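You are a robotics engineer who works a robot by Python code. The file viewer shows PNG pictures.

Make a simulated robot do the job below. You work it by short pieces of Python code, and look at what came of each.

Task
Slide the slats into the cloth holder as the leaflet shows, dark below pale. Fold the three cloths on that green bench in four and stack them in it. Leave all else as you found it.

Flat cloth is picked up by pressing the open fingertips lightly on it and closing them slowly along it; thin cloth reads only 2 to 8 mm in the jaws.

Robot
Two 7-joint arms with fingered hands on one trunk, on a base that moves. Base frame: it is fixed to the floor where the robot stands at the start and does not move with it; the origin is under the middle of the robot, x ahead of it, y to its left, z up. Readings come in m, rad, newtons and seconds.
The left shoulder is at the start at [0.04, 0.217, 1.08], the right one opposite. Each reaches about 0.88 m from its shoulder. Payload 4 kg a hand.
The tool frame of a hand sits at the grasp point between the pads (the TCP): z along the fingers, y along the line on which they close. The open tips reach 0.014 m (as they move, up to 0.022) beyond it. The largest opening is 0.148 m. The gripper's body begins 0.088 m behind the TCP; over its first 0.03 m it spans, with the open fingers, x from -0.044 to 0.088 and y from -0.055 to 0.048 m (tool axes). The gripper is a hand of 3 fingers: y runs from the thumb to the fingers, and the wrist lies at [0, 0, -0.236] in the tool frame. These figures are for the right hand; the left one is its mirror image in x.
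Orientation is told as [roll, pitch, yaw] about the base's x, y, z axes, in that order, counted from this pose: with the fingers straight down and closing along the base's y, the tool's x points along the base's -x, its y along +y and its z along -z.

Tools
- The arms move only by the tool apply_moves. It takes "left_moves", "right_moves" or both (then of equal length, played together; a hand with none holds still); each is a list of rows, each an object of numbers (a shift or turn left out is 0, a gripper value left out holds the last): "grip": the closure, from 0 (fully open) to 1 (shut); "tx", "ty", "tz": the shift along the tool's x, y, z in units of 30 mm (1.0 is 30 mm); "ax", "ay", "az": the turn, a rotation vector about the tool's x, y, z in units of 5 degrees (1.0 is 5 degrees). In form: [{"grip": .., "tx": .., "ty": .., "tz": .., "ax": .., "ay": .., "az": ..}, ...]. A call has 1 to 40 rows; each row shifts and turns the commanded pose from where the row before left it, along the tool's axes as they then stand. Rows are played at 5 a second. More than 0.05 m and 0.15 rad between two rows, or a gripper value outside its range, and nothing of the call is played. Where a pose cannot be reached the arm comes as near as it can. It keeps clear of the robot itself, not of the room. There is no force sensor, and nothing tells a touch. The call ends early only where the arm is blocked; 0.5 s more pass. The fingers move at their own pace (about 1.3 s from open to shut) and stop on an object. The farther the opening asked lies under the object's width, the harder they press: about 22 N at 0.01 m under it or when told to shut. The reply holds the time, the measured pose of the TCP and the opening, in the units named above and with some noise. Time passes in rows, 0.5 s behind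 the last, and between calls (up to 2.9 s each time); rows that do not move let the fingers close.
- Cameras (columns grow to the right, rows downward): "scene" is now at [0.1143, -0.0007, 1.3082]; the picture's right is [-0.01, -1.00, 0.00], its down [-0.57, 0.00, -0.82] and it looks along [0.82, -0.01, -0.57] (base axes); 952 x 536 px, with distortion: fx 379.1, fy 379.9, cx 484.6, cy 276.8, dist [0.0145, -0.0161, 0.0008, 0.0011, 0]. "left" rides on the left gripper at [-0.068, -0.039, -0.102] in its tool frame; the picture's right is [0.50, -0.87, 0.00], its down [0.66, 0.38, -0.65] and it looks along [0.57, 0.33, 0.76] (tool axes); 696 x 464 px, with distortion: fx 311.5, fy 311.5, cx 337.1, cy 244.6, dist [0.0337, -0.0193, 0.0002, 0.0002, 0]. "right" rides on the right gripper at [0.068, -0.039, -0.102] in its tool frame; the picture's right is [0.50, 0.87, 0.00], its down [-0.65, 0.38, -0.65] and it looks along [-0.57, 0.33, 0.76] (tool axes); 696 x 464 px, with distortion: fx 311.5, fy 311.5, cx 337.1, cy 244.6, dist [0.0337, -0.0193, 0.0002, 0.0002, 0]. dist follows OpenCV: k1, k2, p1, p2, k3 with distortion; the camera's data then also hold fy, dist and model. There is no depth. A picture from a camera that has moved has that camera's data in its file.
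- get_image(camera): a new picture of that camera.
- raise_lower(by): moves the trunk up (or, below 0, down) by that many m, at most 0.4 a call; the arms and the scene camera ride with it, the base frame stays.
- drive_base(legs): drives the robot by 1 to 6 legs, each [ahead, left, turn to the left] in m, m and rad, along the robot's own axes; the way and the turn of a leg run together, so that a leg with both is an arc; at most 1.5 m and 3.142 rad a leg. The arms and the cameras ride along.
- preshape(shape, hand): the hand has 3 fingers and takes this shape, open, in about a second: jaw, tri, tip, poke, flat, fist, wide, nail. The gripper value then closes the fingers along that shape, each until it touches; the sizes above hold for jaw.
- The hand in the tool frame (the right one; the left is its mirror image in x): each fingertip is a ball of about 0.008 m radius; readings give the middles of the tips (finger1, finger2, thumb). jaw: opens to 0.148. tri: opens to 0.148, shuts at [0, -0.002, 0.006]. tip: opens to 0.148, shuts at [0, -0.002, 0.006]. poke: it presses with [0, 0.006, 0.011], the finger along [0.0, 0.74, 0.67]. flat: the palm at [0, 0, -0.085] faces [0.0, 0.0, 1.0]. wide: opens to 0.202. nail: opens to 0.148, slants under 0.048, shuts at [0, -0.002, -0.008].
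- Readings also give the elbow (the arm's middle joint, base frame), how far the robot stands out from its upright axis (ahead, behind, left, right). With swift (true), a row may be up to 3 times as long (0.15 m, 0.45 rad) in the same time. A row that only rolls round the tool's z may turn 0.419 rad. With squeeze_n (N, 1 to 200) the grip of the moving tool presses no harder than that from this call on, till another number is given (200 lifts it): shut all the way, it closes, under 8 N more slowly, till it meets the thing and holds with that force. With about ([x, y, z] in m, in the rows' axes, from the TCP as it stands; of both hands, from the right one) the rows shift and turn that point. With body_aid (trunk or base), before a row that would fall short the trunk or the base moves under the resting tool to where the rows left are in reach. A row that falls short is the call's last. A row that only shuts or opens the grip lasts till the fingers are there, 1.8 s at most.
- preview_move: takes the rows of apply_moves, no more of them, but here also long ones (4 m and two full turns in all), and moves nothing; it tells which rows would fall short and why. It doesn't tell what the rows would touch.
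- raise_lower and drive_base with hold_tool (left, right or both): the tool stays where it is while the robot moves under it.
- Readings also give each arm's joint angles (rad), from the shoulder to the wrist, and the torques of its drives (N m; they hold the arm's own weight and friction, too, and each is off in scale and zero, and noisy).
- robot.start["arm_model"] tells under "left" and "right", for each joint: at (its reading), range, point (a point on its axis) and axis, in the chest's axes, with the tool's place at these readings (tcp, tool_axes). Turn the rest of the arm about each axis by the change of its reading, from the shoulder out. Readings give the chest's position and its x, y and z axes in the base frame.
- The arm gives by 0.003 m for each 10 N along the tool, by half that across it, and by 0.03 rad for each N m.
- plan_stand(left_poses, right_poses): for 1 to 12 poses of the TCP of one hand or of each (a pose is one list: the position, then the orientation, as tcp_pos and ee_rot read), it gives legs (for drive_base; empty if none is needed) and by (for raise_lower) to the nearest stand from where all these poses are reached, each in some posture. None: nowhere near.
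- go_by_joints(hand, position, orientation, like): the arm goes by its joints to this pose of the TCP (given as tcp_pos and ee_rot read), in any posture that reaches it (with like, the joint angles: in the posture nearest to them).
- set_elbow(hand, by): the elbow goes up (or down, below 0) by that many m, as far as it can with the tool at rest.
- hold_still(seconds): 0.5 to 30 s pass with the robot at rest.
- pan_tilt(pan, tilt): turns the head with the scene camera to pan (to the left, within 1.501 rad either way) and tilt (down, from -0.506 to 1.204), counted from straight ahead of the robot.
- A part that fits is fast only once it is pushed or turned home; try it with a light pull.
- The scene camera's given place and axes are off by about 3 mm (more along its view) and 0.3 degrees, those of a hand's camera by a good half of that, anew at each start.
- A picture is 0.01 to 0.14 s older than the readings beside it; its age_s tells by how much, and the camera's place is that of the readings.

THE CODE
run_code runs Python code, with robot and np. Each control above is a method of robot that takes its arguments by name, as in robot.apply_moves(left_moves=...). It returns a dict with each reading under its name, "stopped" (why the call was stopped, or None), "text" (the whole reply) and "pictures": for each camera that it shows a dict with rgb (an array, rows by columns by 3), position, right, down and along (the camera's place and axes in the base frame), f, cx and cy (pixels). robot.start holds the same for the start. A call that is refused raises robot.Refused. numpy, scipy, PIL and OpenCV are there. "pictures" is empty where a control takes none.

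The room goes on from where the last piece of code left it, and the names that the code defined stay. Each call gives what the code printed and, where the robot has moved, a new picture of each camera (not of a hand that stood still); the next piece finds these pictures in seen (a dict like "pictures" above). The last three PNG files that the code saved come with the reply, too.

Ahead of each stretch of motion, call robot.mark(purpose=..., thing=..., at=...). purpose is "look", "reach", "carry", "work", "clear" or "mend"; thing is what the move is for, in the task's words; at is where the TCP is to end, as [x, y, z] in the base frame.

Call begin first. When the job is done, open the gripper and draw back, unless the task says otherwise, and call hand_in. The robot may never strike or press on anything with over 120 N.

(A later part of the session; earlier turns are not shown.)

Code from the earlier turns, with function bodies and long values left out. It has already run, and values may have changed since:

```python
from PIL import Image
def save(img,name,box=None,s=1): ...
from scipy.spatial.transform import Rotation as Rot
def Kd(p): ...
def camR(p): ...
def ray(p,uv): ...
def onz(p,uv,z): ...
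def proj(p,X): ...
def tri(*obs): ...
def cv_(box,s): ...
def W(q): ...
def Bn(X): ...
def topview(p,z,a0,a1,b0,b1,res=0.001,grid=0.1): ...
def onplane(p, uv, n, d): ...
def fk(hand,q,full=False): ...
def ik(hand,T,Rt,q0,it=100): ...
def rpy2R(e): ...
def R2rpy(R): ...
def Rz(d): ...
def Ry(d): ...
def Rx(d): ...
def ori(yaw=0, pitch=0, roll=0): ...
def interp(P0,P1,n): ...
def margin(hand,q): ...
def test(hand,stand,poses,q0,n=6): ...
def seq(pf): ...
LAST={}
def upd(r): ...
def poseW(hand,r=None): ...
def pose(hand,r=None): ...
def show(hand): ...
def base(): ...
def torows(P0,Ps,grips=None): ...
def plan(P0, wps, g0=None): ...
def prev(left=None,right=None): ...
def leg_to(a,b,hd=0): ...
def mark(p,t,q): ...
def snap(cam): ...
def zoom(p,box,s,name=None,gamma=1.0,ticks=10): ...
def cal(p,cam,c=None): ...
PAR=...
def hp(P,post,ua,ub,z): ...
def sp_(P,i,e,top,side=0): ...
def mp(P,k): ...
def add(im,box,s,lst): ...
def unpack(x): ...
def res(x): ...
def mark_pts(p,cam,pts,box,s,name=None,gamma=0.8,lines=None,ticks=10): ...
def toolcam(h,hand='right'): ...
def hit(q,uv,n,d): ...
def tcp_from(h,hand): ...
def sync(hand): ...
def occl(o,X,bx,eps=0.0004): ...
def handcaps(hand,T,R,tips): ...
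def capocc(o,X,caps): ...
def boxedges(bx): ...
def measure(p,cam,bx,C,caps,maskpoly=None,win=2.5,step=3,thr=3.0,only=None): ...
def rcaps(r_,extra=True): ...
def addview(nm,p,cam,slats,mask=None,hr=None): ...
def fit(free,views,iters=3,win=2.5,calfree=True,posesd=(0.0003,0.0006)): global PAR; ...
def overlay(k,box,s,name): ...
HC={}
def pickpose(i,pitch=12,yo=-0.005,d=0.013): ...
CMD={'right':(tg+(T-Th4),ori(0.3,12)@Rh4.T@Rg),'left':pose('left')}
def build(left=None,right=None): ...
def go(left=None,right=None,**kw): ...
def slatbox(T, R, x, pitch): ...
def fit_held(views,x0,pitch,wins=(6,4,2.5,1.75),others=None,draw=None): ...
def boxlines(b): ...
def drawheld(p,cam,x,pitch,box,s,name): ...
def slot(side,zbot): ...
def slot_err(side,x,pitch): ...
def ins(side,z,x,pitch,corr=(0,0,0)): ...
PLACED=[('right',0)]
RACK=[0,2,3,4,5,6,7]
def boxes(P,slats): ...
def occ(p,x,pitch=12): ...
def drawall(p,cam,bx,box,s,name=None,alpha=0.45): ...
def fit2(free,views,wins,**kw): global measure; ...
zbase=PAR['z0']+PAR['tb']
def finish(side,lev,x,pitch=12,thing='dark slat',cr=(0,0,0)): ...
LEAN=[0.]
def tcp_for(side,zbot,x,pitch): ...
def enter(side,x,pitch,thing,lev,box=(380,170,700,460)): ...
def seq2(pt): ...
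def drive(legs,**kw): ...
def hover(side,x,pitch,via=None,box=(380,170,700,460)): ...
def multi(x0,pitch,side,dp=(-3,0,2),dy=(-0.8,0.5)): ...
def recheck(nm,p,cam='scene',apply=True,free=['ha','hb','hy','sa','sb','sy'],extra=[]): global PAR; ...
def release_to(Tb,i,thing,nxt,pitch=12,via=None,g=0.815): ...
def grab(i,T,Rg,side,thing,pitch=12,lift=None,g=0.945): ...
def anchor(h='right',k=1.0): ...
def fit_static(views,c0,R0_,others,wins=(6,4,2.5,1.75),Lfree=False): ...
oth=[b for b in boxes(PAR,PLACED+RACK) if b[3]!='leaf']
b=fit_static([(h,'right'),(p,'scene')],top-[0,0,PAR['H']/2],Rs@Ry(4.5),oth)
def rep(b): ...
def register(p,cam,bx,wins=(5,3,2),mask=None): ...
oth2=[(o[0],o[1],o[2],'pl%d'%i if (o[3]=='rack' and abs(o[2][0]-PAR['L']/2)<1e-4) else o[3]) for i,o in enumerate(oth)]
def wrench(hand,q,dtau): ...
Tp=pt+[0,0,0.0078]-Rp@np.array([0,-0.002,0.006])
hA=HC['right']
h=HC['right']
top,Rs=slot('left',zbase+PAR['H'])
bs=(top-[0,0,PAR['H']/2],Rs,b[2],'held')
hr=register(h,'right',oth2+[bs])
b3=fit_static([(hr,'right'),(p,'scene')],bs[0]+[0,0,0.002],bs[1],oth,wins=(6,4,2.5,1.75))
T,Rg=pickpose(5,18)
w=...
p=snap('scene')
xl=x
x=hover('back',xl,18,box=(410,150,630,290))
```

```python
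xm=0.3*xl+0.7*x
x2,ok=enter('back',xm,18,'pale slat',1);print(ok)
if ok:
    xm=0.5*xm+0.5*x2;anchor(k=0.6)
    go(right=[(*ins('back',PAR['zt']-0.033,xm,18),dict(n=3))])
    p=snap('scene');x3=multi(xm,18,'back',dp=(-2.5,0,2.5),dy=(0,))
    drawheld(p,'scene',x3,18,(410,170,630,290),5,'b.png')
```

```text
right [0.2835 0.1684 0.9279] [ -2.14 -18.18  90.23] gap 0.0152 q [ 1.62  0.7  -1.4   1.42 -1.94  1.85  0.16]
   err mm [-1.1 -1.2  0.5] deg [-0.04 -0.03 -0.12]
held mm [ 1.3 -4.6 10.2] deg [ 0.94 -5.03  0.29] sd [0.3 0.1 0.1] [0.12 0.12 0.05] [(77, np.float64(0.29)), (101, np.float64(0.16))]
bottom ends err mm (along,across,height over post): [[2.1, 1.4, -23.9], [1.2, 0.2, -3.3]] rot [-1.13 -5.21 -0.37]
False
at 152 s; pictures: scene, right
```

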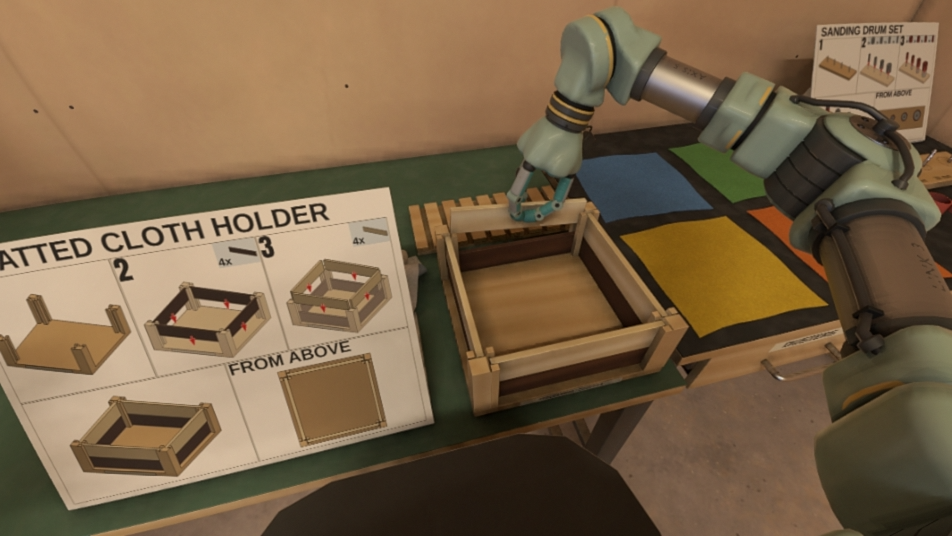

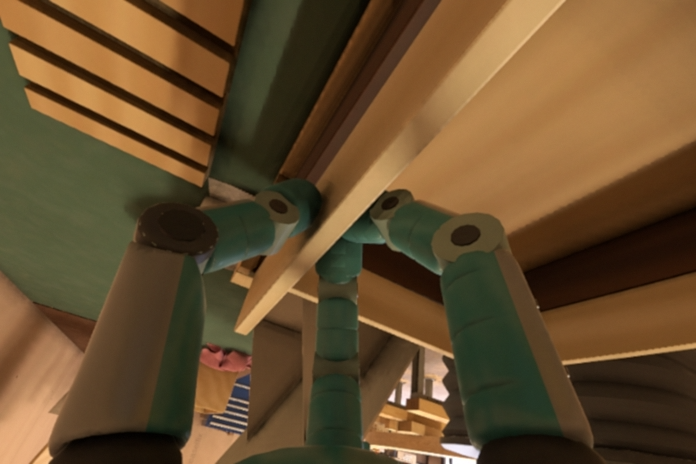

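```python
anchor(k=0.5);Tc,Rc=CMD['right']
Rt=Rot.from_rotvec(slot('back',0)[1][:,1]*np.radians(2.0)).as_matrix()
mark("mend","pale slat",Tc+[0.0008,-0.0005,0.001])
go(right=[(Tc+[0.0008,-0.0006,0.001],Rz(0.15)@Rt@Rc,dict(n=3))])
p=snap('scene');x3=multi(x2,18,'back',dp=(-1.5,1,3),dy=(0,))
drawheld(p,'scene',x3,18,(410,170,630,290),5,'b.png');
```

```text
right [0.2829 0.1683 0.9279] [ -2.1  -16.34  90.79] gap 0.0152 q [ 1.64  0.69 -1.42  1.42 -1.96  1.87  0.15]
   err mm [-1.9 -0.1 -0.7] deg [0.14 0.03 0.36]
held mm [ 1.6 -5.1 12. ] deg [ 1.42 -6.31  0.03] sd [0.3 0.1 0.1] [0.11 0.12 0.04] [(90, np.float64(0.19)), (104, np.float64(0.16))]
bottom ends err mm (along,across,height over post): [[2.2, 1.4, -21.0], [1.4, 1.4, -2.5]] rot [-0.59 -4.66 -0.02]
at 153 s; pictures: scene, b.png
```

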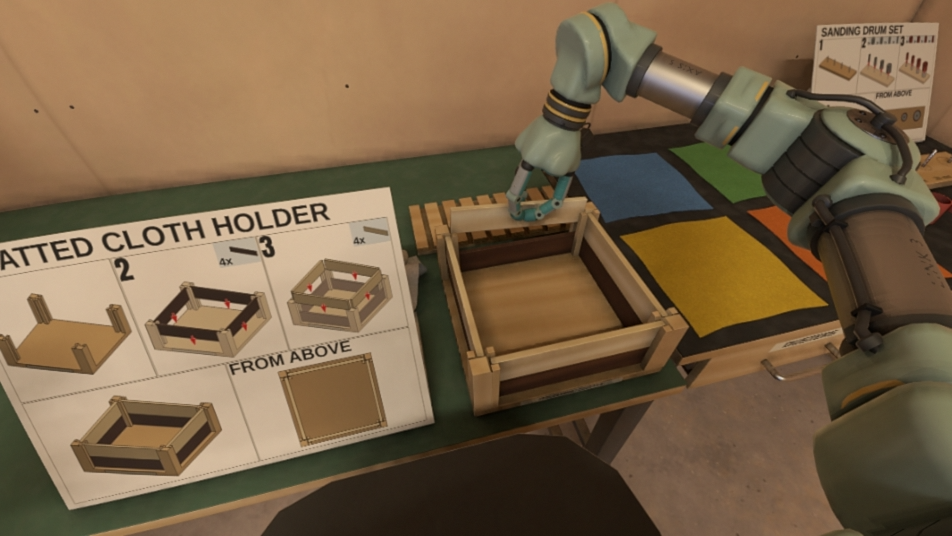

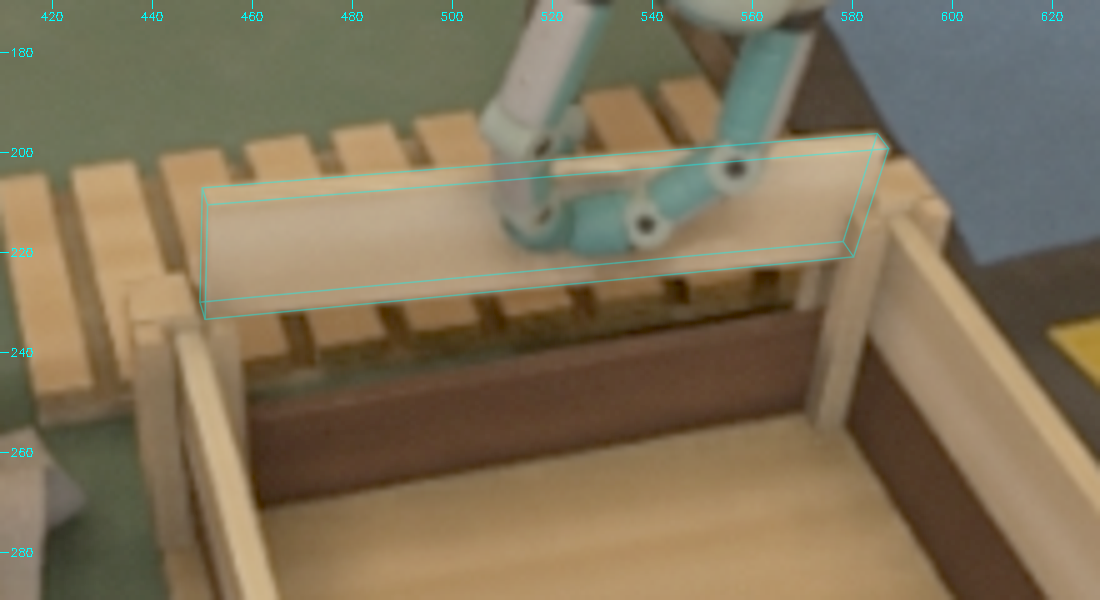

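```python
Tc,Rc=CMD['right']
go(right=[(Tc+[0.0019,-0.0015,0.002],Rc,dict(n=2))])
p=snap('scene');x4=multi(x3,18,'back',dp=(-1,1.5,3.5),dy=(0,))
drawheld(p,'scene',x4,18,(410,170,630,290),5,'b.png');
```

```text
right [0.2864 0.1684 0.9311] [ -2.07 -16.33  90.72] gap 0.0152 q [ 1.64  0.68 -1.43  1.4  -1.96  1.88  0.14]
   err mm [-0.4  1.4  0.5] deg [0.13 0.06 0.3 ]
held mm [ 1.8 -5.   9.8] deg [ 2.44 -2.28  0.3 ] sd [0.3 0.1 0.1] [0.12 0.11 0.05] [(104, np.float64(0.37)), (107, np.float64(0.16))]
bottom ends err mm (along,across,height over post): [[-1.0, -1.5, -12.2], [-1.1, -1.1, -9.7]] rot [ 0.46 -0.61  0.1 ]
at 154 s; pictures: scene, b.png
```

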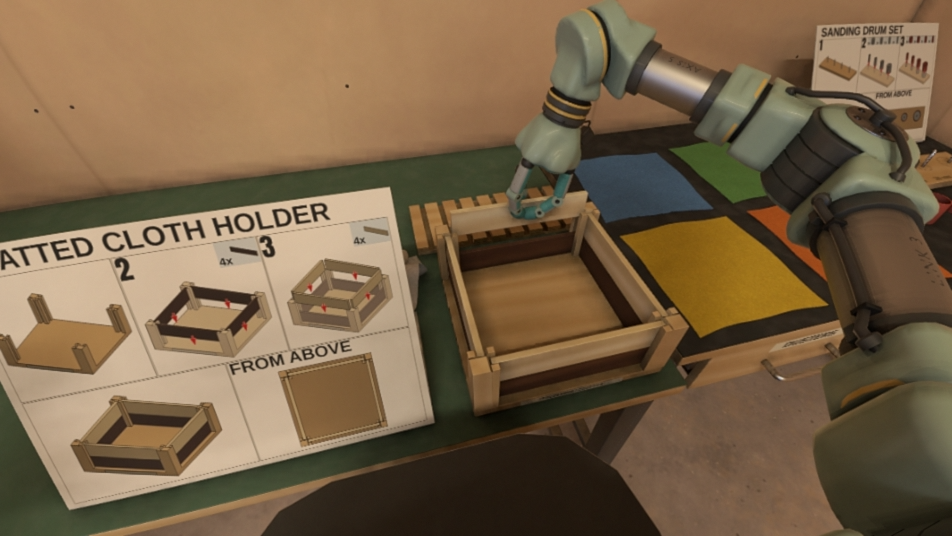

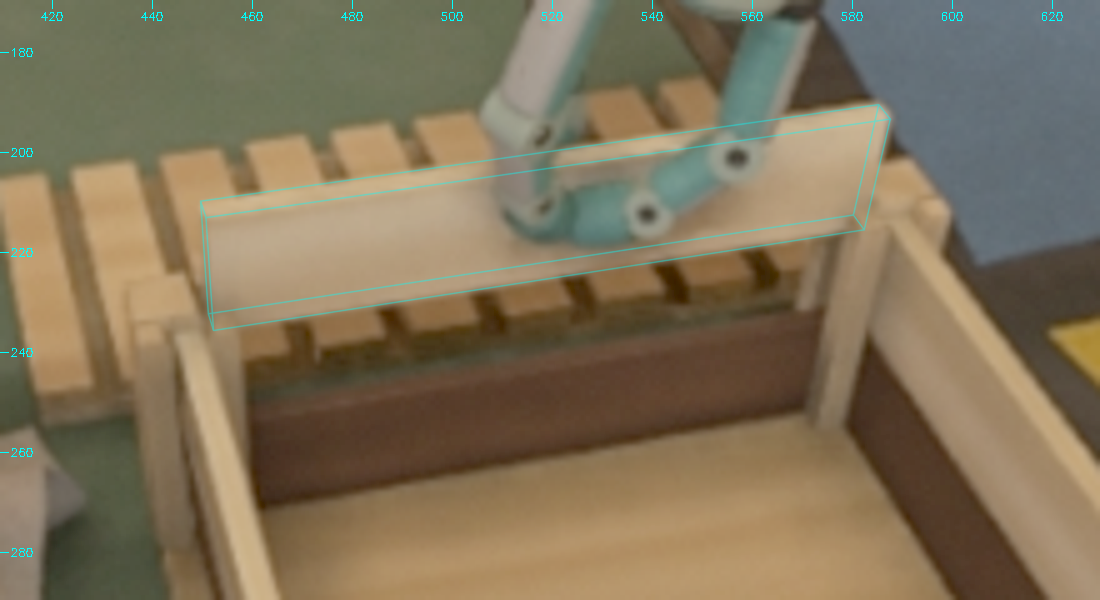

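```python
Tc,Rc=CMD['right']
mark("work","pale slat",tcp_for('back',zbase+PAR['H'],x4,18)[0])
Rt=Rot.from_rotvec(slot('back',0)[1][:,1]*np.radians(0.4)).as_matrix()
go(right=[(Tc+[-0.0008,0.0008,-0.018],Rt@Rc,dict(n=3))])
p=snap('scene');x5=multi(x4,18,'back',dp=(-2.5,0,2.5),dy=(0,))
E=slot_err('back',x5,18)
if abs(E[0,2]-E[1,2])<0.006:
    Tc,Rc=CMD['right'];dz=-(E[:,2].mean()+0.0495)
    go(right=[(Tc+[0.5*E[:,1].mean(),-0.5*E[:,0].mean(),dz],Rc,dict(n=3))])
    p=snap('scene');x6=multi(x5,18,'back',dp=(-2.5,0,2.5),dy=(0,))
```

```text
right [0.2859 0.171  0.914 ] [ -2.21 -16.2   90.78] gap 0.0152 q [ 1.61  0.69 -1.42  1.42 -1.97  1.85  0.16]
   err mm [-0.   3.3  1.4] deg [ 0.4  -0.07  0.32]
held mm [ 3.1 -4.7  9.7] deg [1.92 4.89 0.47] sd [0.5 0.1 0.1] [0.12 0.1  0.06] [(81, np.float64(0.22)), (96, np.float64(0.14))]
bottom ends err mm (along,across,height over post): [[-1.9, -1.3, -14.7], [-3.5, -0.7, -41.1]] rot [-0.18  6.69  0.17]
bottom ends err mm (along,across,height over post): [[-1.9, -1.3, -14.7], [-3.5, -0.7, -41.1]] rot [-0.18  6.69  0.17]
at 155 s; pictures: scene, right
```

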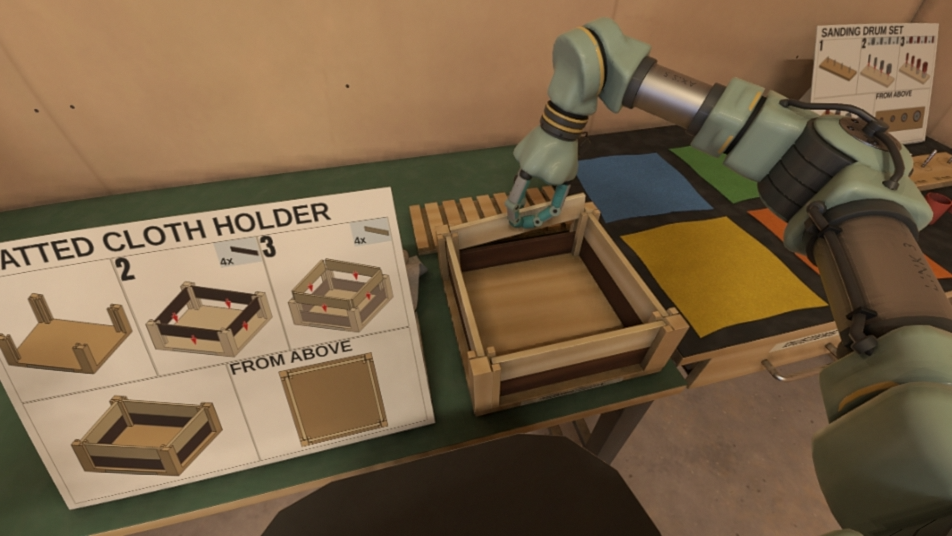

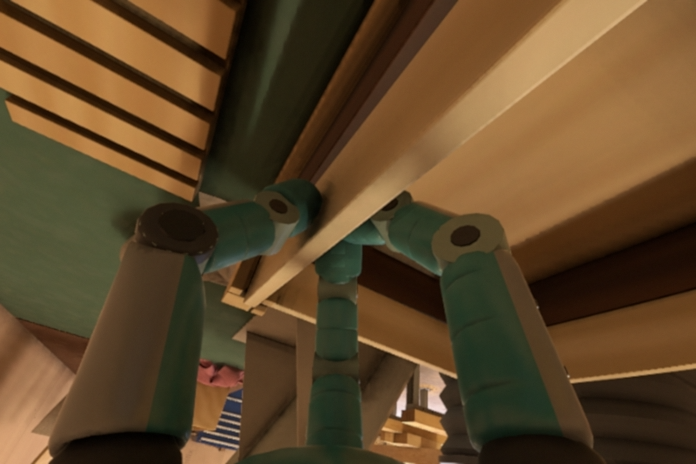

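```python
Tc,Rc=CMD['right']
mark("mend","pale slat",Tc+[0,0.002,0.009])
go(right=[(Tc+[-0.0005,0.0022,0.003],Rc,dict(n=1)),(Tc+[-0.0005,0.002,0.009],Rc,dict(n=2))])
p=snap('scene');x6=multi(x5,18,'back',dp=(-6,-4,-2,0),dy=(0,))
drawheld(p,'scene',x6,18,(410,170,630,290),5,'b.png');
```

```text
right [0.2836 0.1712 0.9188] [ -2.12 -15.81  90.63] gap 0.015 q [ 1.62  0.68 -1.43  1.43 -1.97  1.86  0.17]
   err mm [-1.9  1.5 -2.9] deg [0.01 0.01 0.2 ]
held mm [ 3.6 -5.2  7. ] deg [2.62 4.37 0.65] sd [0.4 0.1 0.1] [0.13 0.09 0.05] [(83, np.float64(0.17)), (96, np.float64(0.08))]
bottom ends err mm (along,across,height over post): [[-1.2, 0.9, -12.9], [-2.7, 1.9, -38.8]] rot [0.61 6.56 0.23]
at 156 s; pictures: scene, right, b.png
```

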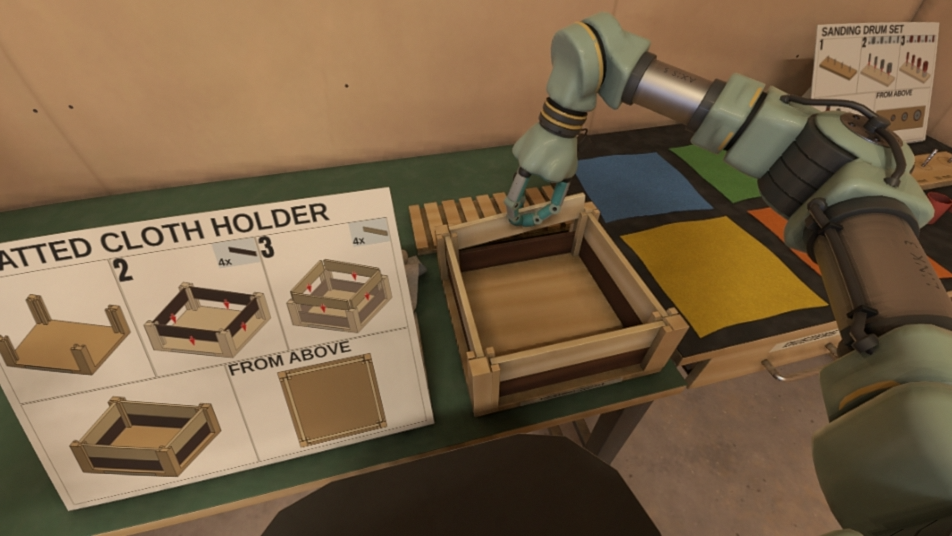

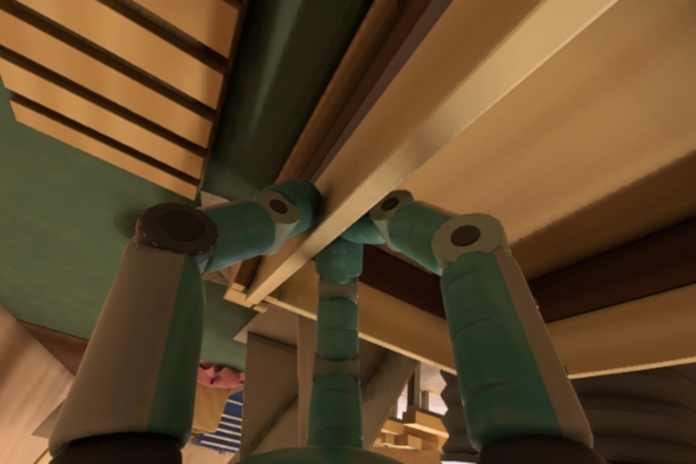

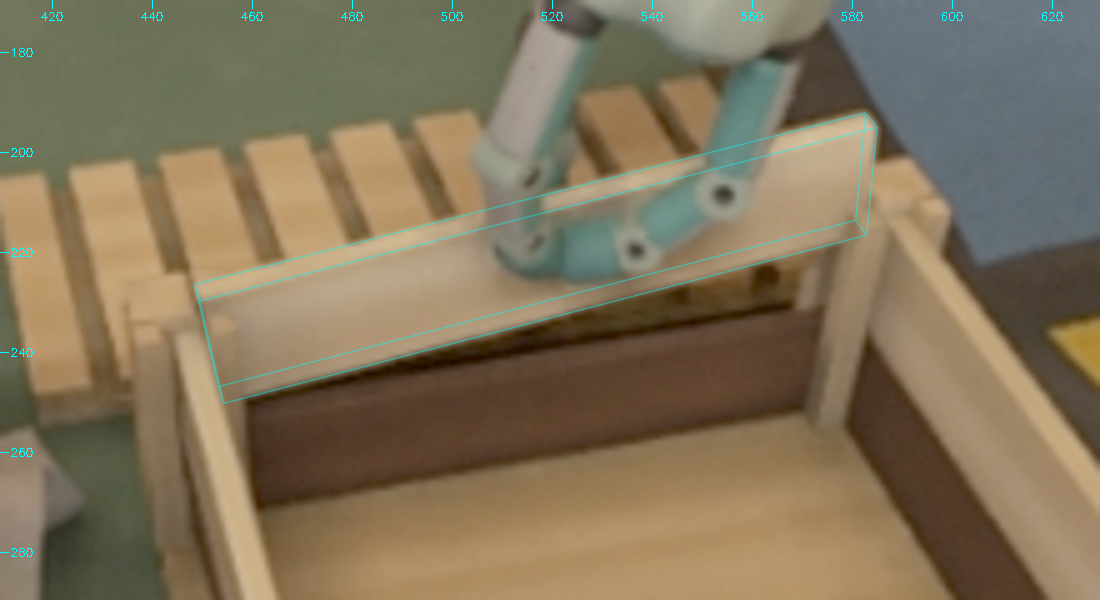

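```python
T_,R_=pose('right');bw=slatbox(T_,R_,x6,18)
Rp=ori(90.3,6)
pt=bw[0]+bw[1]@np.array([-0.093,0,PAR['H']/2]);pt[0]=slot('back',0)[0][0]+0.0005
Tp=pt+[0,0,0.0078]-Rp@np.array([0,-0.002,0.006]);print(pt,Tp)
mark("mend","pale slat",Tp-[0,0,0.02])
Tc=CMD['right'][0]
go(right=[(Tc+[0,0,-0.003],None,dict(n=1)),(None,None,dict(n=1,g=0.8))])
w=[(Tc+[0,-0.01,0.036],None,dict(n=2)),(Tp+[0,0.005,0.022],Rp,dict(n=3,g=1.0)),(Tp+[0,0,0.006],Rp,dict(n=2))]
r=prev(right=w+[(Tp-[0,0,0.035],None,dict(n=4))]);go(right=w)
tauA=np.array(LAST['right_joint torques']);anchor(k=0.7)
for dz,db in((-0.014,0.003),(-0.023,0.005)):
    go(right=[(Tp+[0,db,dz],Rp,dict(n=3))])
    print(wrench('right',LAST['right_joint angles'],np.array(LAST['right_joint torques'])-tauA)[0],pose('right')[0])
    if pose('right')[0][2]<Tp[2]-0.008: break
p=snap('scene');zoom(p,(410,170,630,290),5,'b.png',0.8);
```

```text
[0.29   0.0827 0.9364] [0.288  0.082  0.9502]
right [0.2849 0.1708 0.9197] [ -2.08 -15.76  90.63] gap 0.0295 q [ 1.62  0.68 -1.43  1.42 -1.97  1.86  0.16]
   err mm [-0.6  1.1  1.1] deg [-0.04  0.05  0.21]
11 rows: every row is in reach
right fingertips at the last pose, as now bent (base frame): [[0.697, -0.295, 0.908], [0.717, -0.263, 0.912], [0.735, -0.296, 0.91]]
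right [0.2859 0.0817 0.9544] [-0.29 -6.17 90.37] gap 0.0 q [ 1.8   0.72 -1.61  1.29 -2.03  2.04 -0.1 ]
   err mm [-2.1 -0.3 -1.8] deg [ 0.17 -0.29  0.04]
right [0.2884 0.0851 0.9496] [-0.47 -5.65 90.09] gap 0.0 q [ 1.79  0.71 -1.61  1.28 -2.03  2.03 -0.09]
   err mm [ 0.5  0.1 13.4] deg [-0.35 -0.47 -0.26]
[  4.4   8.6 -28.3] [0.2884 0.0851 0.9496]
right [0.2884 0.0868 0.9489] [-0.94 -5.73 90.43] gap 0.0 q [ 1.78  0.7  -1.61  1.28 -2.04  2.02 -0.08]
   err mm [ 0.4 -0.2 21.7] deg [-0.26 -0.94  0.04]
[  3.1  10.6 -45.8] [0.2884 0.0868 0.9489]
at 162 s; pictures: scene, right, b.png
```

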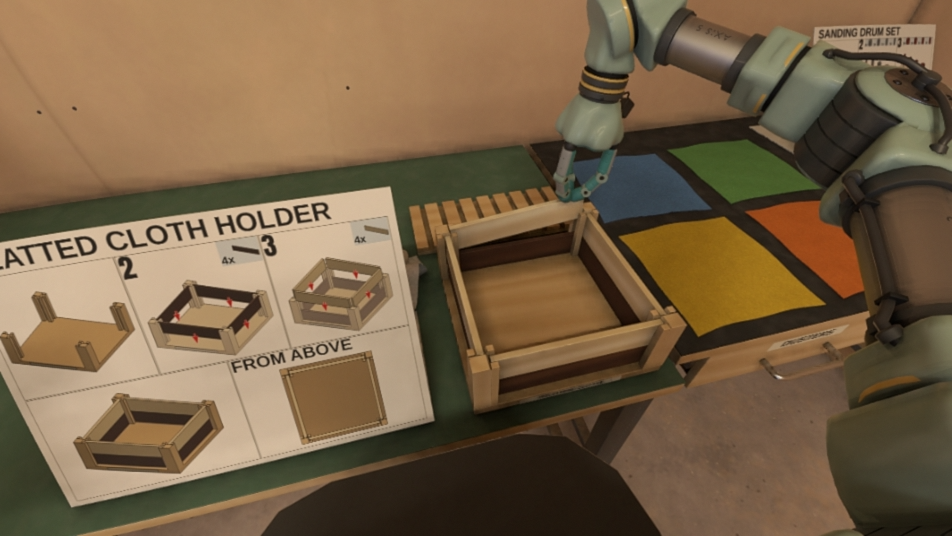

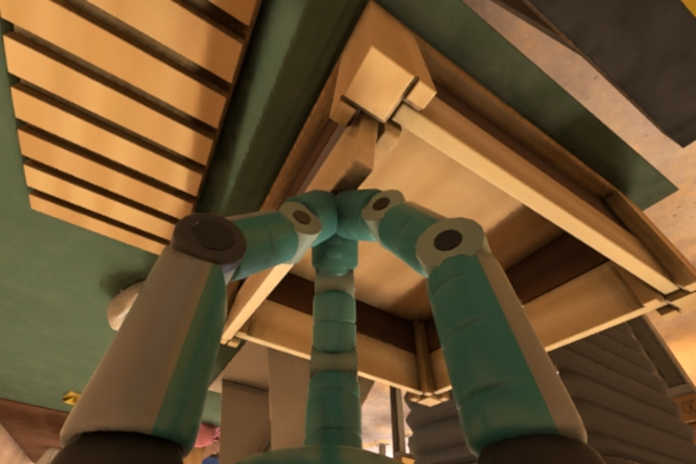

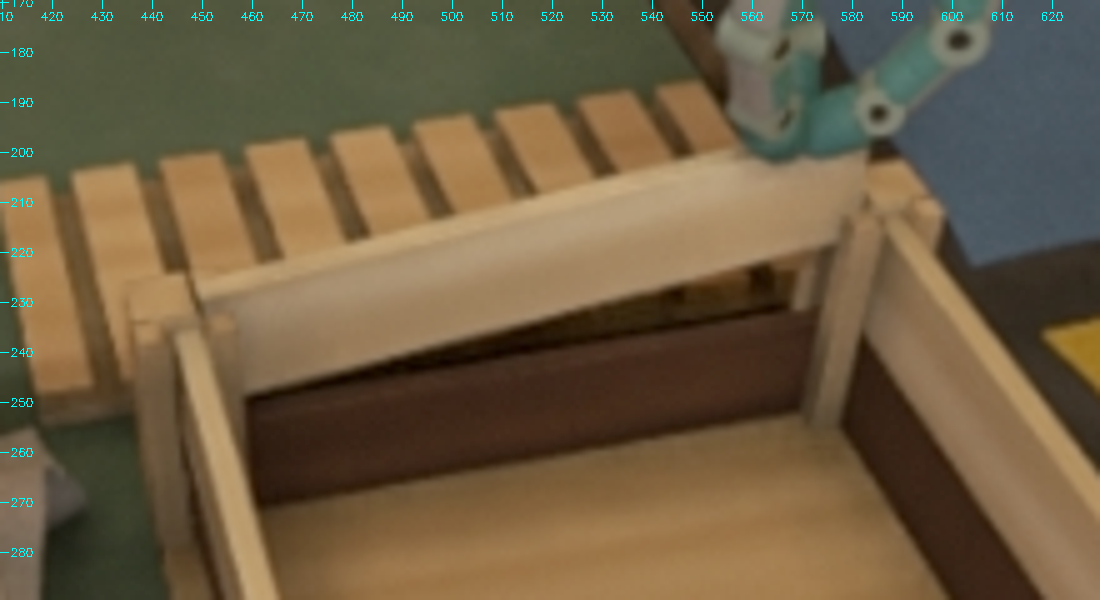

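```python
def stat(): print(LAST['t'],wrench('right',LAST['right_joint angles'],np.array(LAST['right_joint torques'])-tauA)[0],pose('right')[0]);return pose('right')[0][2]<Tp[2]-0.008
hB=HC['right']
upd(robot.hold_still(seconds=3.0));HC['right']=sync('right')
if not stat():
    go(right=[(Tp+[0,0.009,-0.031],Rp,dict(n=2))])
    if not stat():
        upd(robot.hold_still(seconds=2.0));HC['right']=sync('right');stat()
p=snap('scene');zoom(p,(410,170,630,290),5,'b.png',0.8)
Image.fromarray(np.hstack([zoom(hB,(320,60,440,200),5),zoom(HC['right'],(320,60,440,200),5)])).save('a.png')
```

```text
164.6 [  3.8  11.  -45.5] [0.2884 0.0868 0.9489]
right [0.2872 0.0912 0.9489] [-1.58 -5.61 90.4 ] gap 0.0005 q [ 1.78  0.7  -1.6   1.29 -2.04  2.   -0.07]
   err mm [-0.8  0.2 29.7] deg [-0.38 -1.58 -0.06]
165.6 [  2.9  16.8 -62.1] [0.2872 0.0912 0.9489]
167.6 [  2.9  13.2 -61.1] [0.2882 0.0901 0.9489]
at 168 s; pictures: scene, b.png, a.png
```

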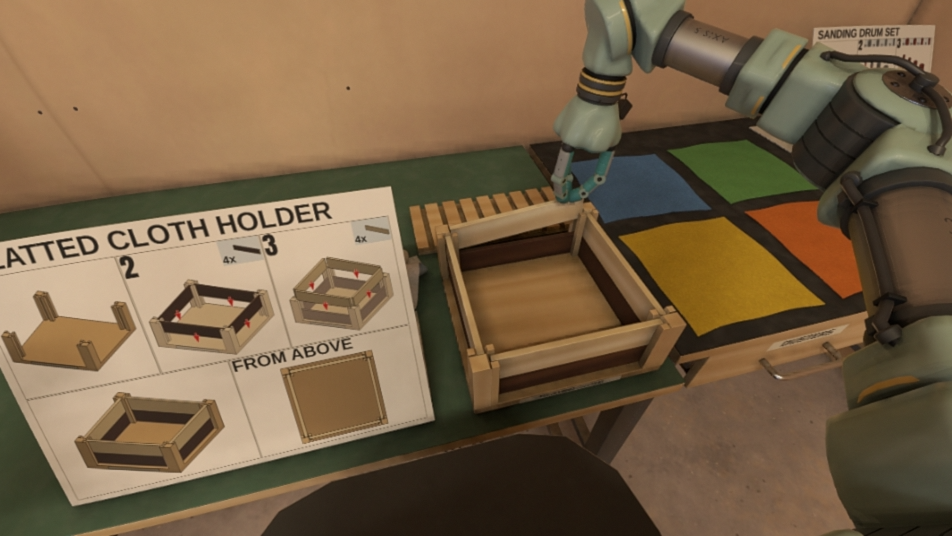

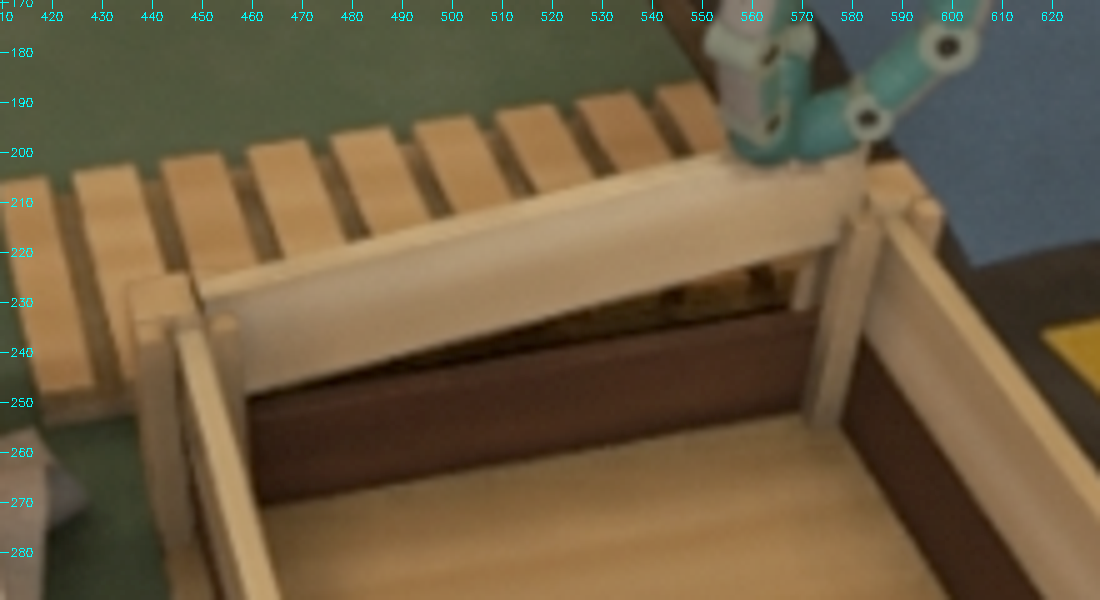

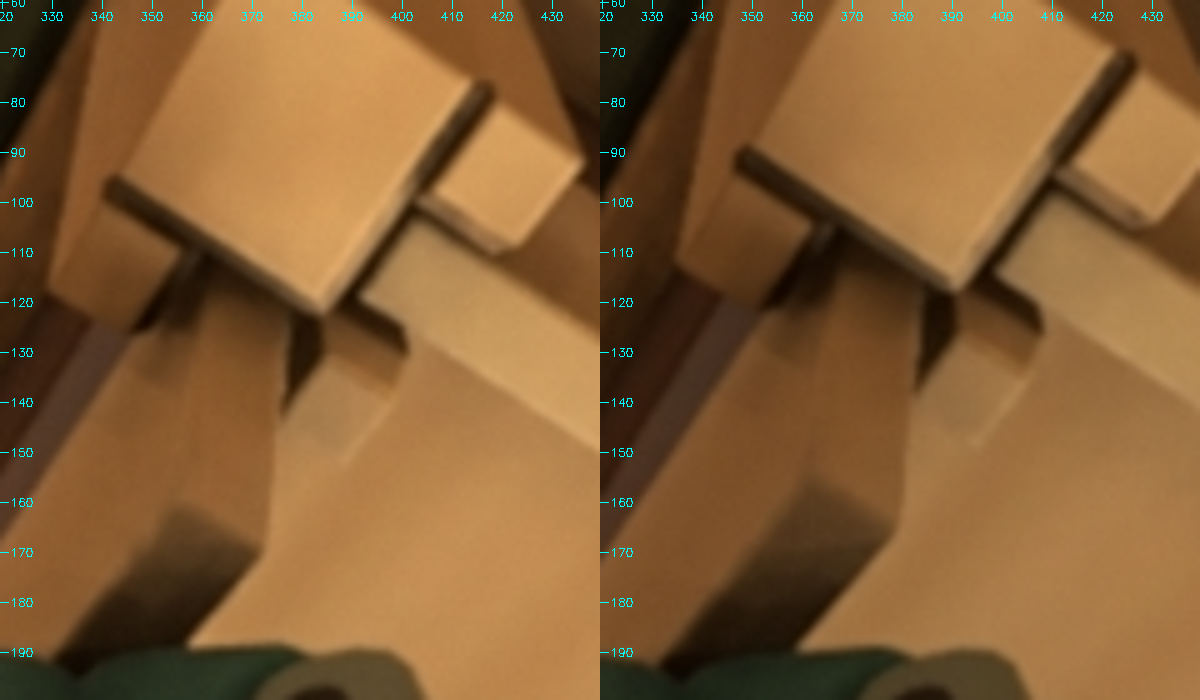

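```python
hr=register(hA,'right',oth2+[b]);a=drawall(hr,'right',oth+[b],(200,40,480,400),3,None,0.5)
Image.fromarray(np.hstack([a,drawall(hr,'right',oth+[bs],(200,40,480,400),3,None,0.5)])).save('a.png')
othB=[o for o in boxes(PAR,PLACED+RACK) if o[3]!='leaf'];othB2=[(o[0],o[1],o[2],'pl%d'%i if (o[3]=='rack' and abs(o[2][0]-PAR['L']/2)<1e-4) else o[3]) for i,o in enumerate(othB)]
hr=register(HC['right'],'right',othB2+[bw])
def rep(b,side):
    c,R_,hh,_=b;t0,Rg_=slot(side,PAR['zt']);b0=t0-[0,0,PAR['H']]
    print([(Rg_.T@(c+R_@(hh*[e,0,zz])-b0)*1e3).round(1).tolist() for e in(-1,1) for zz in(-1,1)],np.degrees(Rot.from_matrix(Rg_.T@R_).as_rotvec()))
bw2=fit_static([(hr,'right'),(p,'scene')],bw[0],bw[1],othB,wins=(6,4,2.5,1.75));rep(bw2,'back')
drawall(hr,'right',othB+[bw2],(200,40,480,400),3,'b.png',0.5);
```

```text
reg 280 [-1.9 -0.   0.6  0.3  4.7  0.7]
reg 761 [-0.5 -0.3  2.2  2.8  0.5  1.1]
[(115, np.float64(0.26)), (104, np.float64(0.1))]
[[-115.4, -0.2, -14.1], [-110.5, -0.8, 29.7], [109.9, 0.9, -39.4], [114.8, 0.3, 4.4]] [0.7747 6.4024 0.2239]
at 168 s; pictures: a.png, b.png
```

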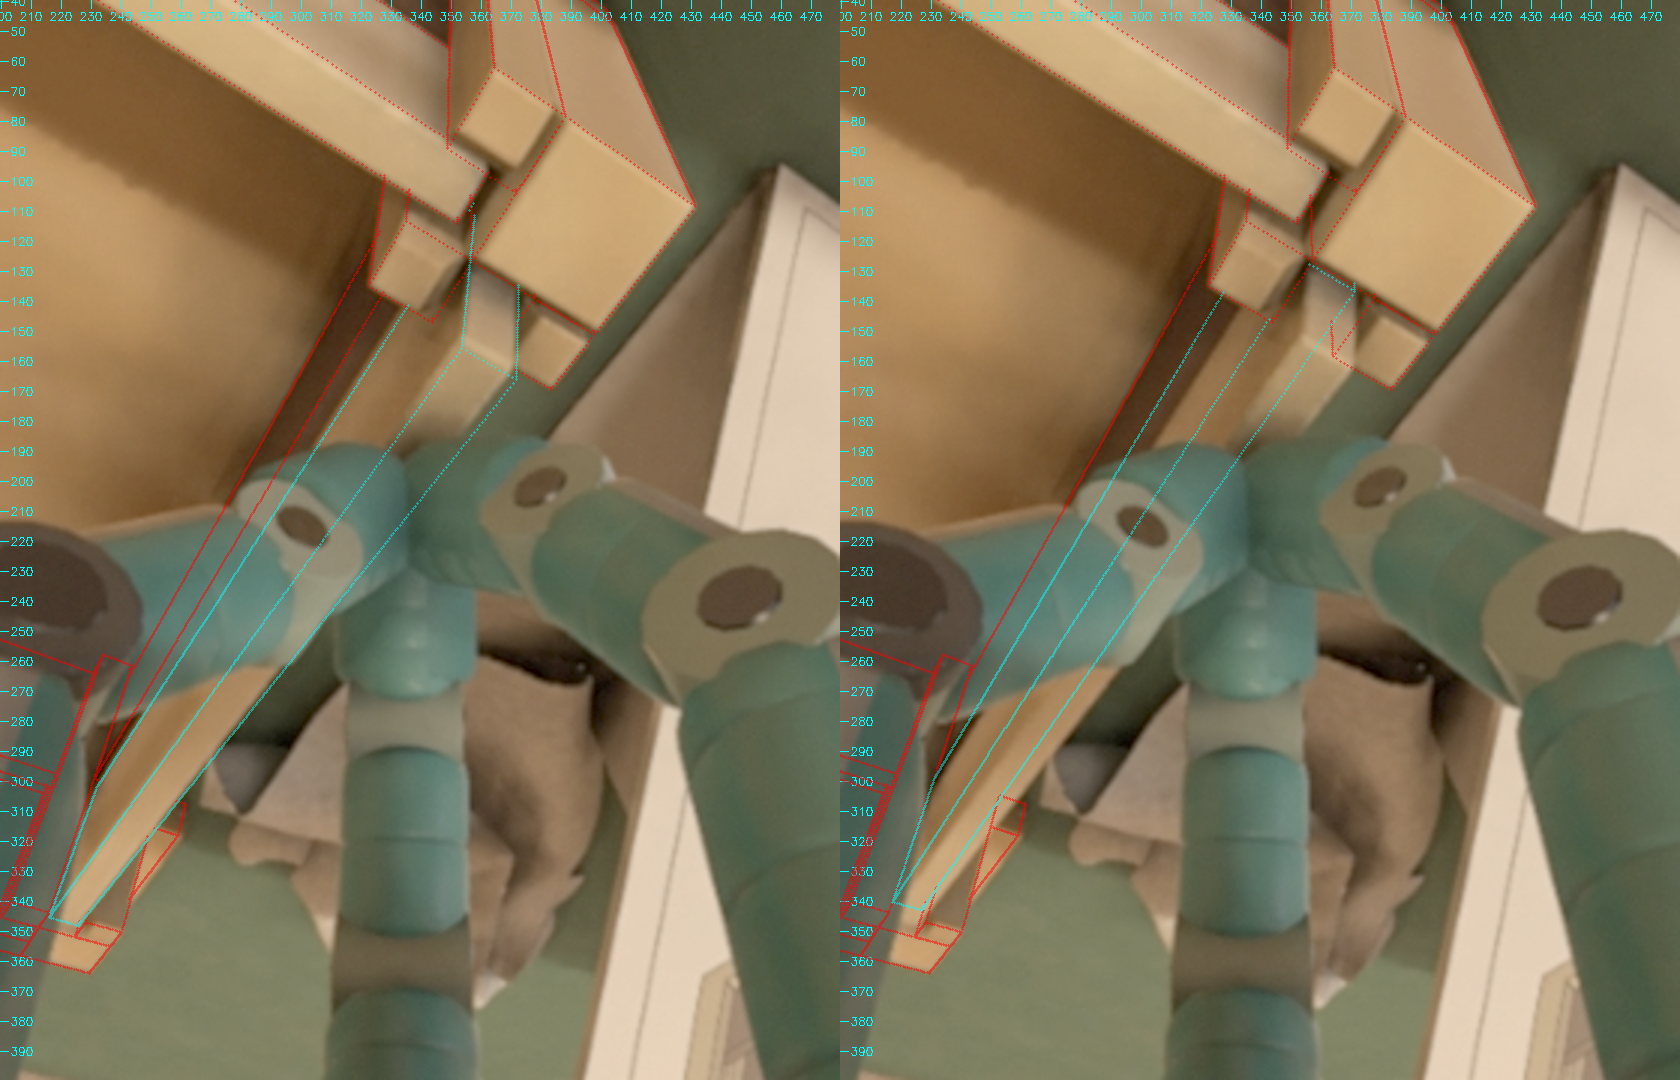

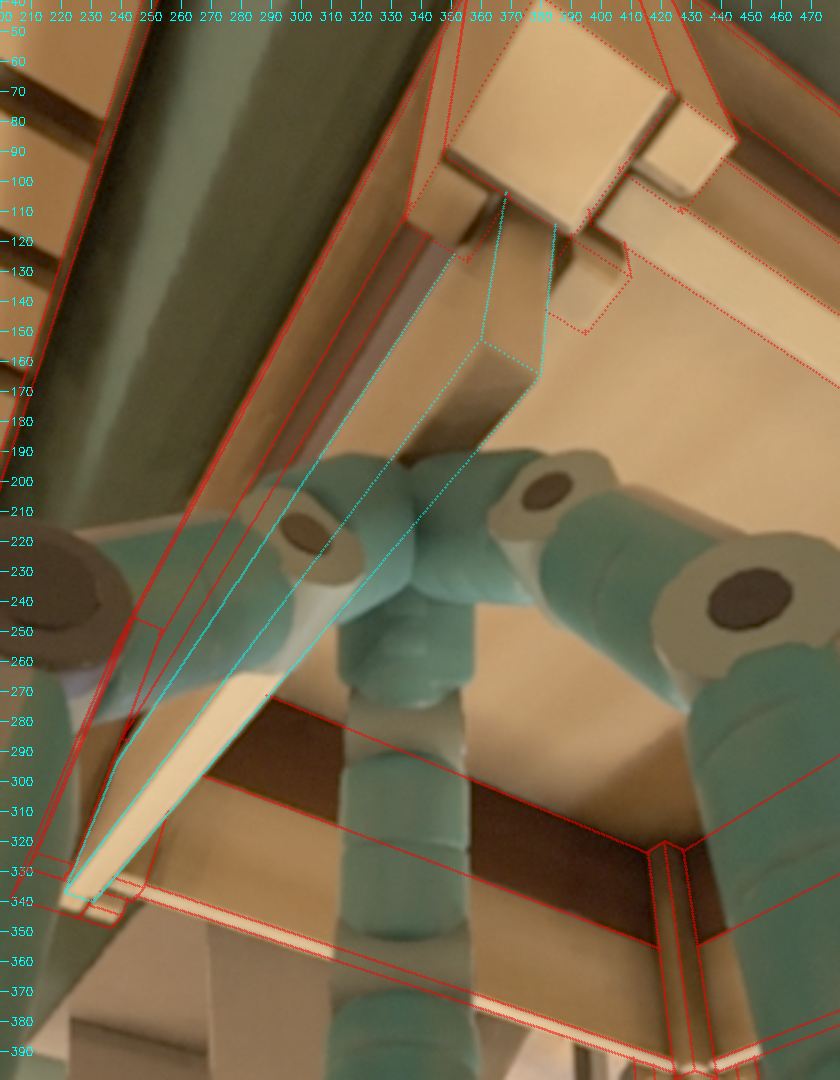

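```python
c0=Tp+[0,0.007,-0.024]
for k in range(2):
    go(right=[(c0+[0.0045,0,0],Rp,dict(n=1)),(None,None,dict(n=1)),(c0+[-0.0045,0,0],Rp,dict(n=2)),(None,None,dict(n=1)),(c0+[0.0045,0,0],Rp,dict(n=2)),(None,None,dict(n=1)),(c0+[-0.0045,0,0],Rp,dict(n=2)),(c0,Rp,dict(n=1))])
    if stat(): break
p=snap('scene');zoom(p,(410,170,630,290),5,'b.png',0.8)
Image.fromarray(np.hstack([zoom(hB,(320,60,440,200),5),zoom(HC['right'],(320,60,440,200),5)])).save('a.png')
```

```text
right [0.2891 0.0907 0.9485] [-1.12 -5.97 90.64] gap 0.0005 q [ 1.78  0.7  -1.61  1.28 -2.03  2.01 -0.08]
   err mm [ 1.1  1.7 22.3] deg [-0.02 -1.12  0.22]
170.1 [  3.3   6.3 -46.7] [0.2891 0.0907 0.9485]
right [0.2892 0.0907 0.9486] [-1.05 -5.96 90.58] gap 0.0005 q [ 1.78  0.7  -1.61  1.28 -2.03  2.01 -0.08]
   err mm [ 1.2  1.7 22.4] deg [-0.04 -1.04  0.17]
172.6 [  3.6   7.8 -45.9] [0.2892 0.0907 0.9486]
at 173 s; pictures: scene, b.png, a.png
```

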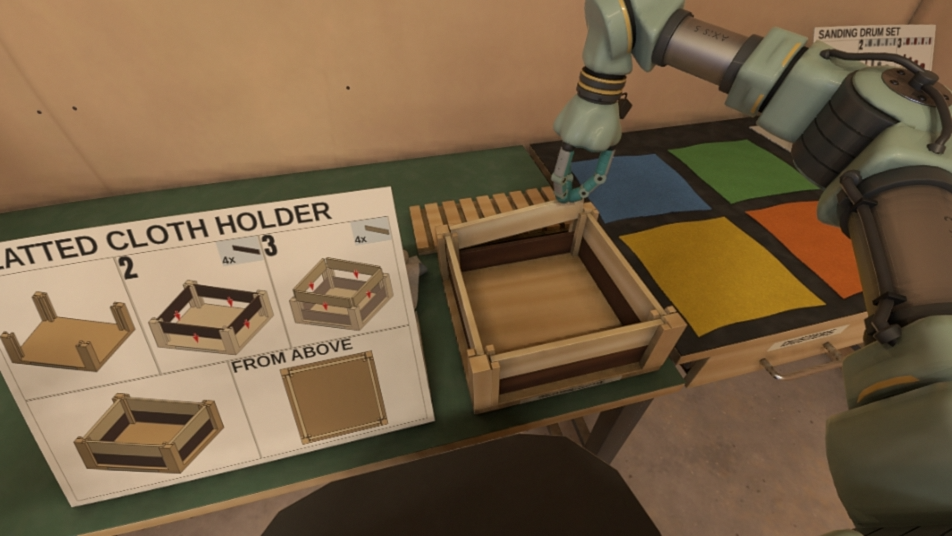

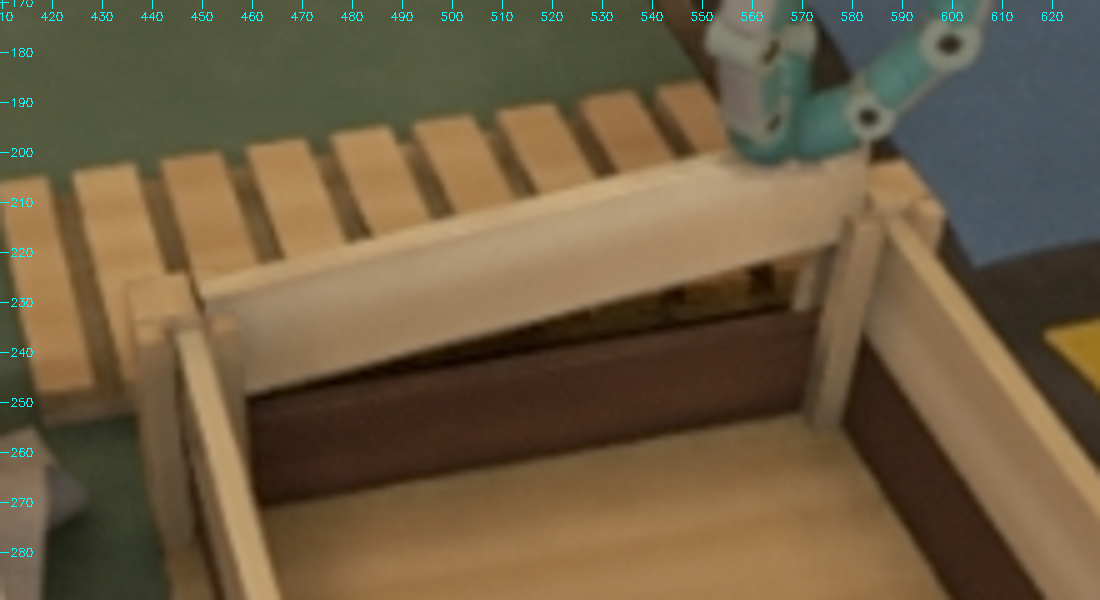

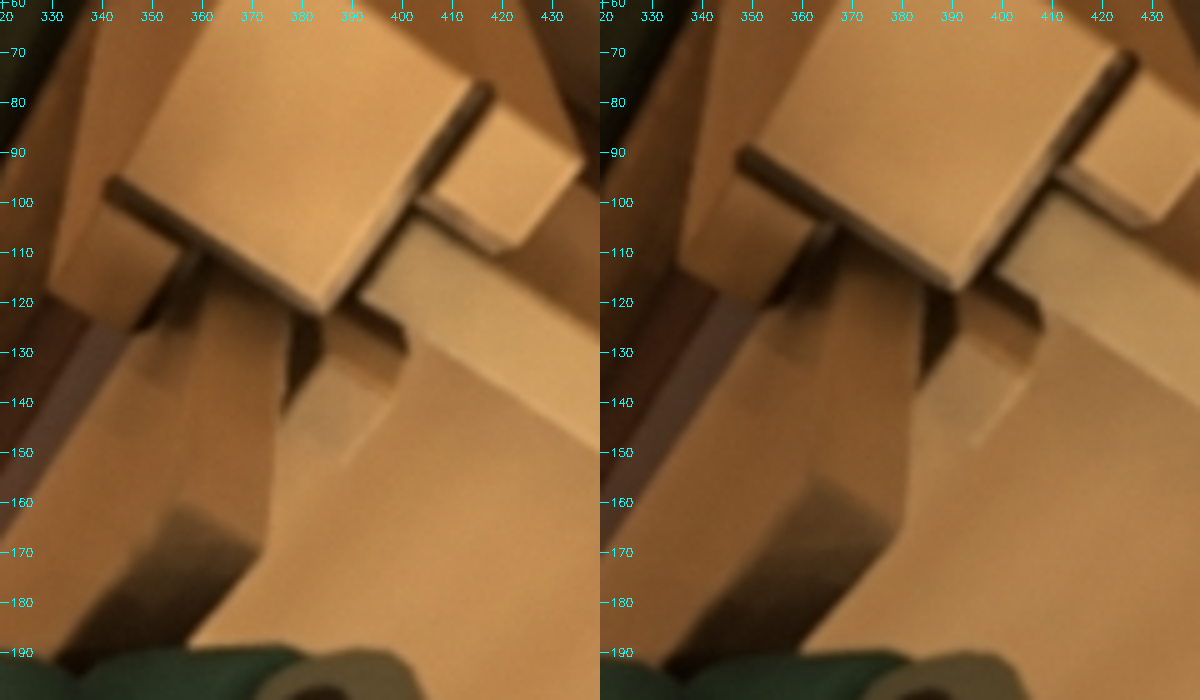

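```python
Rq=ori(90.3,8)
pt=bw2[0]+bw2[1]@np.array([0.066,0,PAR['H']/2]);Tq=pt+[0,0,-0.019]-Rq@np.array([0,-0.005,0.006]);print(pt,Tq)
mark("mend","pale slat",Tq)
w=[(Tp+[0,0.007,-0.002],Rp,dict(n=3)),(Tp+[0,0.02,0.012],Rp,dict(n=1)),(Tq+[0,0,0.04],Rq,dict(v=0.04,g=0.78,ramp=False))]
r=prev(right=w+[(Tq,Rq,dict(n=3))]);go(right=w)
hC=HC['right'];pC=snap('scene')
anchor(k=0.7)
go(right=[(Tq,Rq,dict(n=3)),(None,None,dict(n=1,g=1.0))],squeeze_n=200)
tauA=np.array(LAST['right_joint torques']);print(LAST['right_fingertips'])
anchor(k=0.7)
go(right=[(CMD['right'][0]+[0,0,0.010],None,dict(n=3))]);stat()
p=snap('scene');h=HC['right']
hr=register(h,'right',othB2+[bw2]);b4=fit_static([(hr,'right'),(p,'scene')],bw2[0],bw2[1],othB,wins=(12,8,5,2.5,1.75));rep(b4,'back')
drawall(p,'scene',othB+[bw2],(410,170,630,290),5,'b.png',0.4);
```

```text
[0.289  0.2397 0.9176] [0.284  0.2389 0.9046]
11 rows: every row is in reach
right fingertips at the last pose, as now bent (base frame): [[0.793, -0.152, 0.902], [0.799, -0.143, 0.901], [0.803, -0.154, 0.902]]
right [0.2851 0.2404 0.9439] [-0.07 -7.67 90.39] gap 0.0326 q [ 1.72  0.46 -1.49  1.34 -2.05  2.    0.23]
   err mm [ 1.1  1.5 -0.7] deg [-0.33 -0.07  0.08]
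right [0.2825 0.2386 0.9058] [ 0.5  -8.21 90.47] gap 0.0119 q [ 1.64  0.48 -1.49  1.37 -2.06  1.93  0.27]
   err mm [-1.5 -0.3  1.3] deg [0.21 0.5  0.24]
[[0.0085, 0.0063, 0.0076], [-0.0129, 0.0077, 0.0061], [-0.0002, -0.0168, 0.0062]]
right [0.2847 0.2384 0.9089] [ 0.7  -8.19 90.36] gap 0.0105 q [ 1.65  0.48 -1.49  1.37 -2.06  1.94  0.27]
   err mm [ 1.8 -0.3 -6.6] deg [ 0.04  0.35 -0.01]
178.1 [-0.5  0.5 22.7] [0.2847 0.2384 0.9089]
reg 136 [ 0.5  0.2  1.  -0.7  0.1 -0.8]
[(12, np.float64(0.06)), (77, np.float64(0.09))]
[[-114.1, 0.8, -13.4], [-109.2, 0.3, 30.4], [111.2, 1.1, -38.7], [116.1, 0.6, 5.1]] [0.732  6.4124 0.0391]
at 178 s; pictures: scene, right, b.png
```

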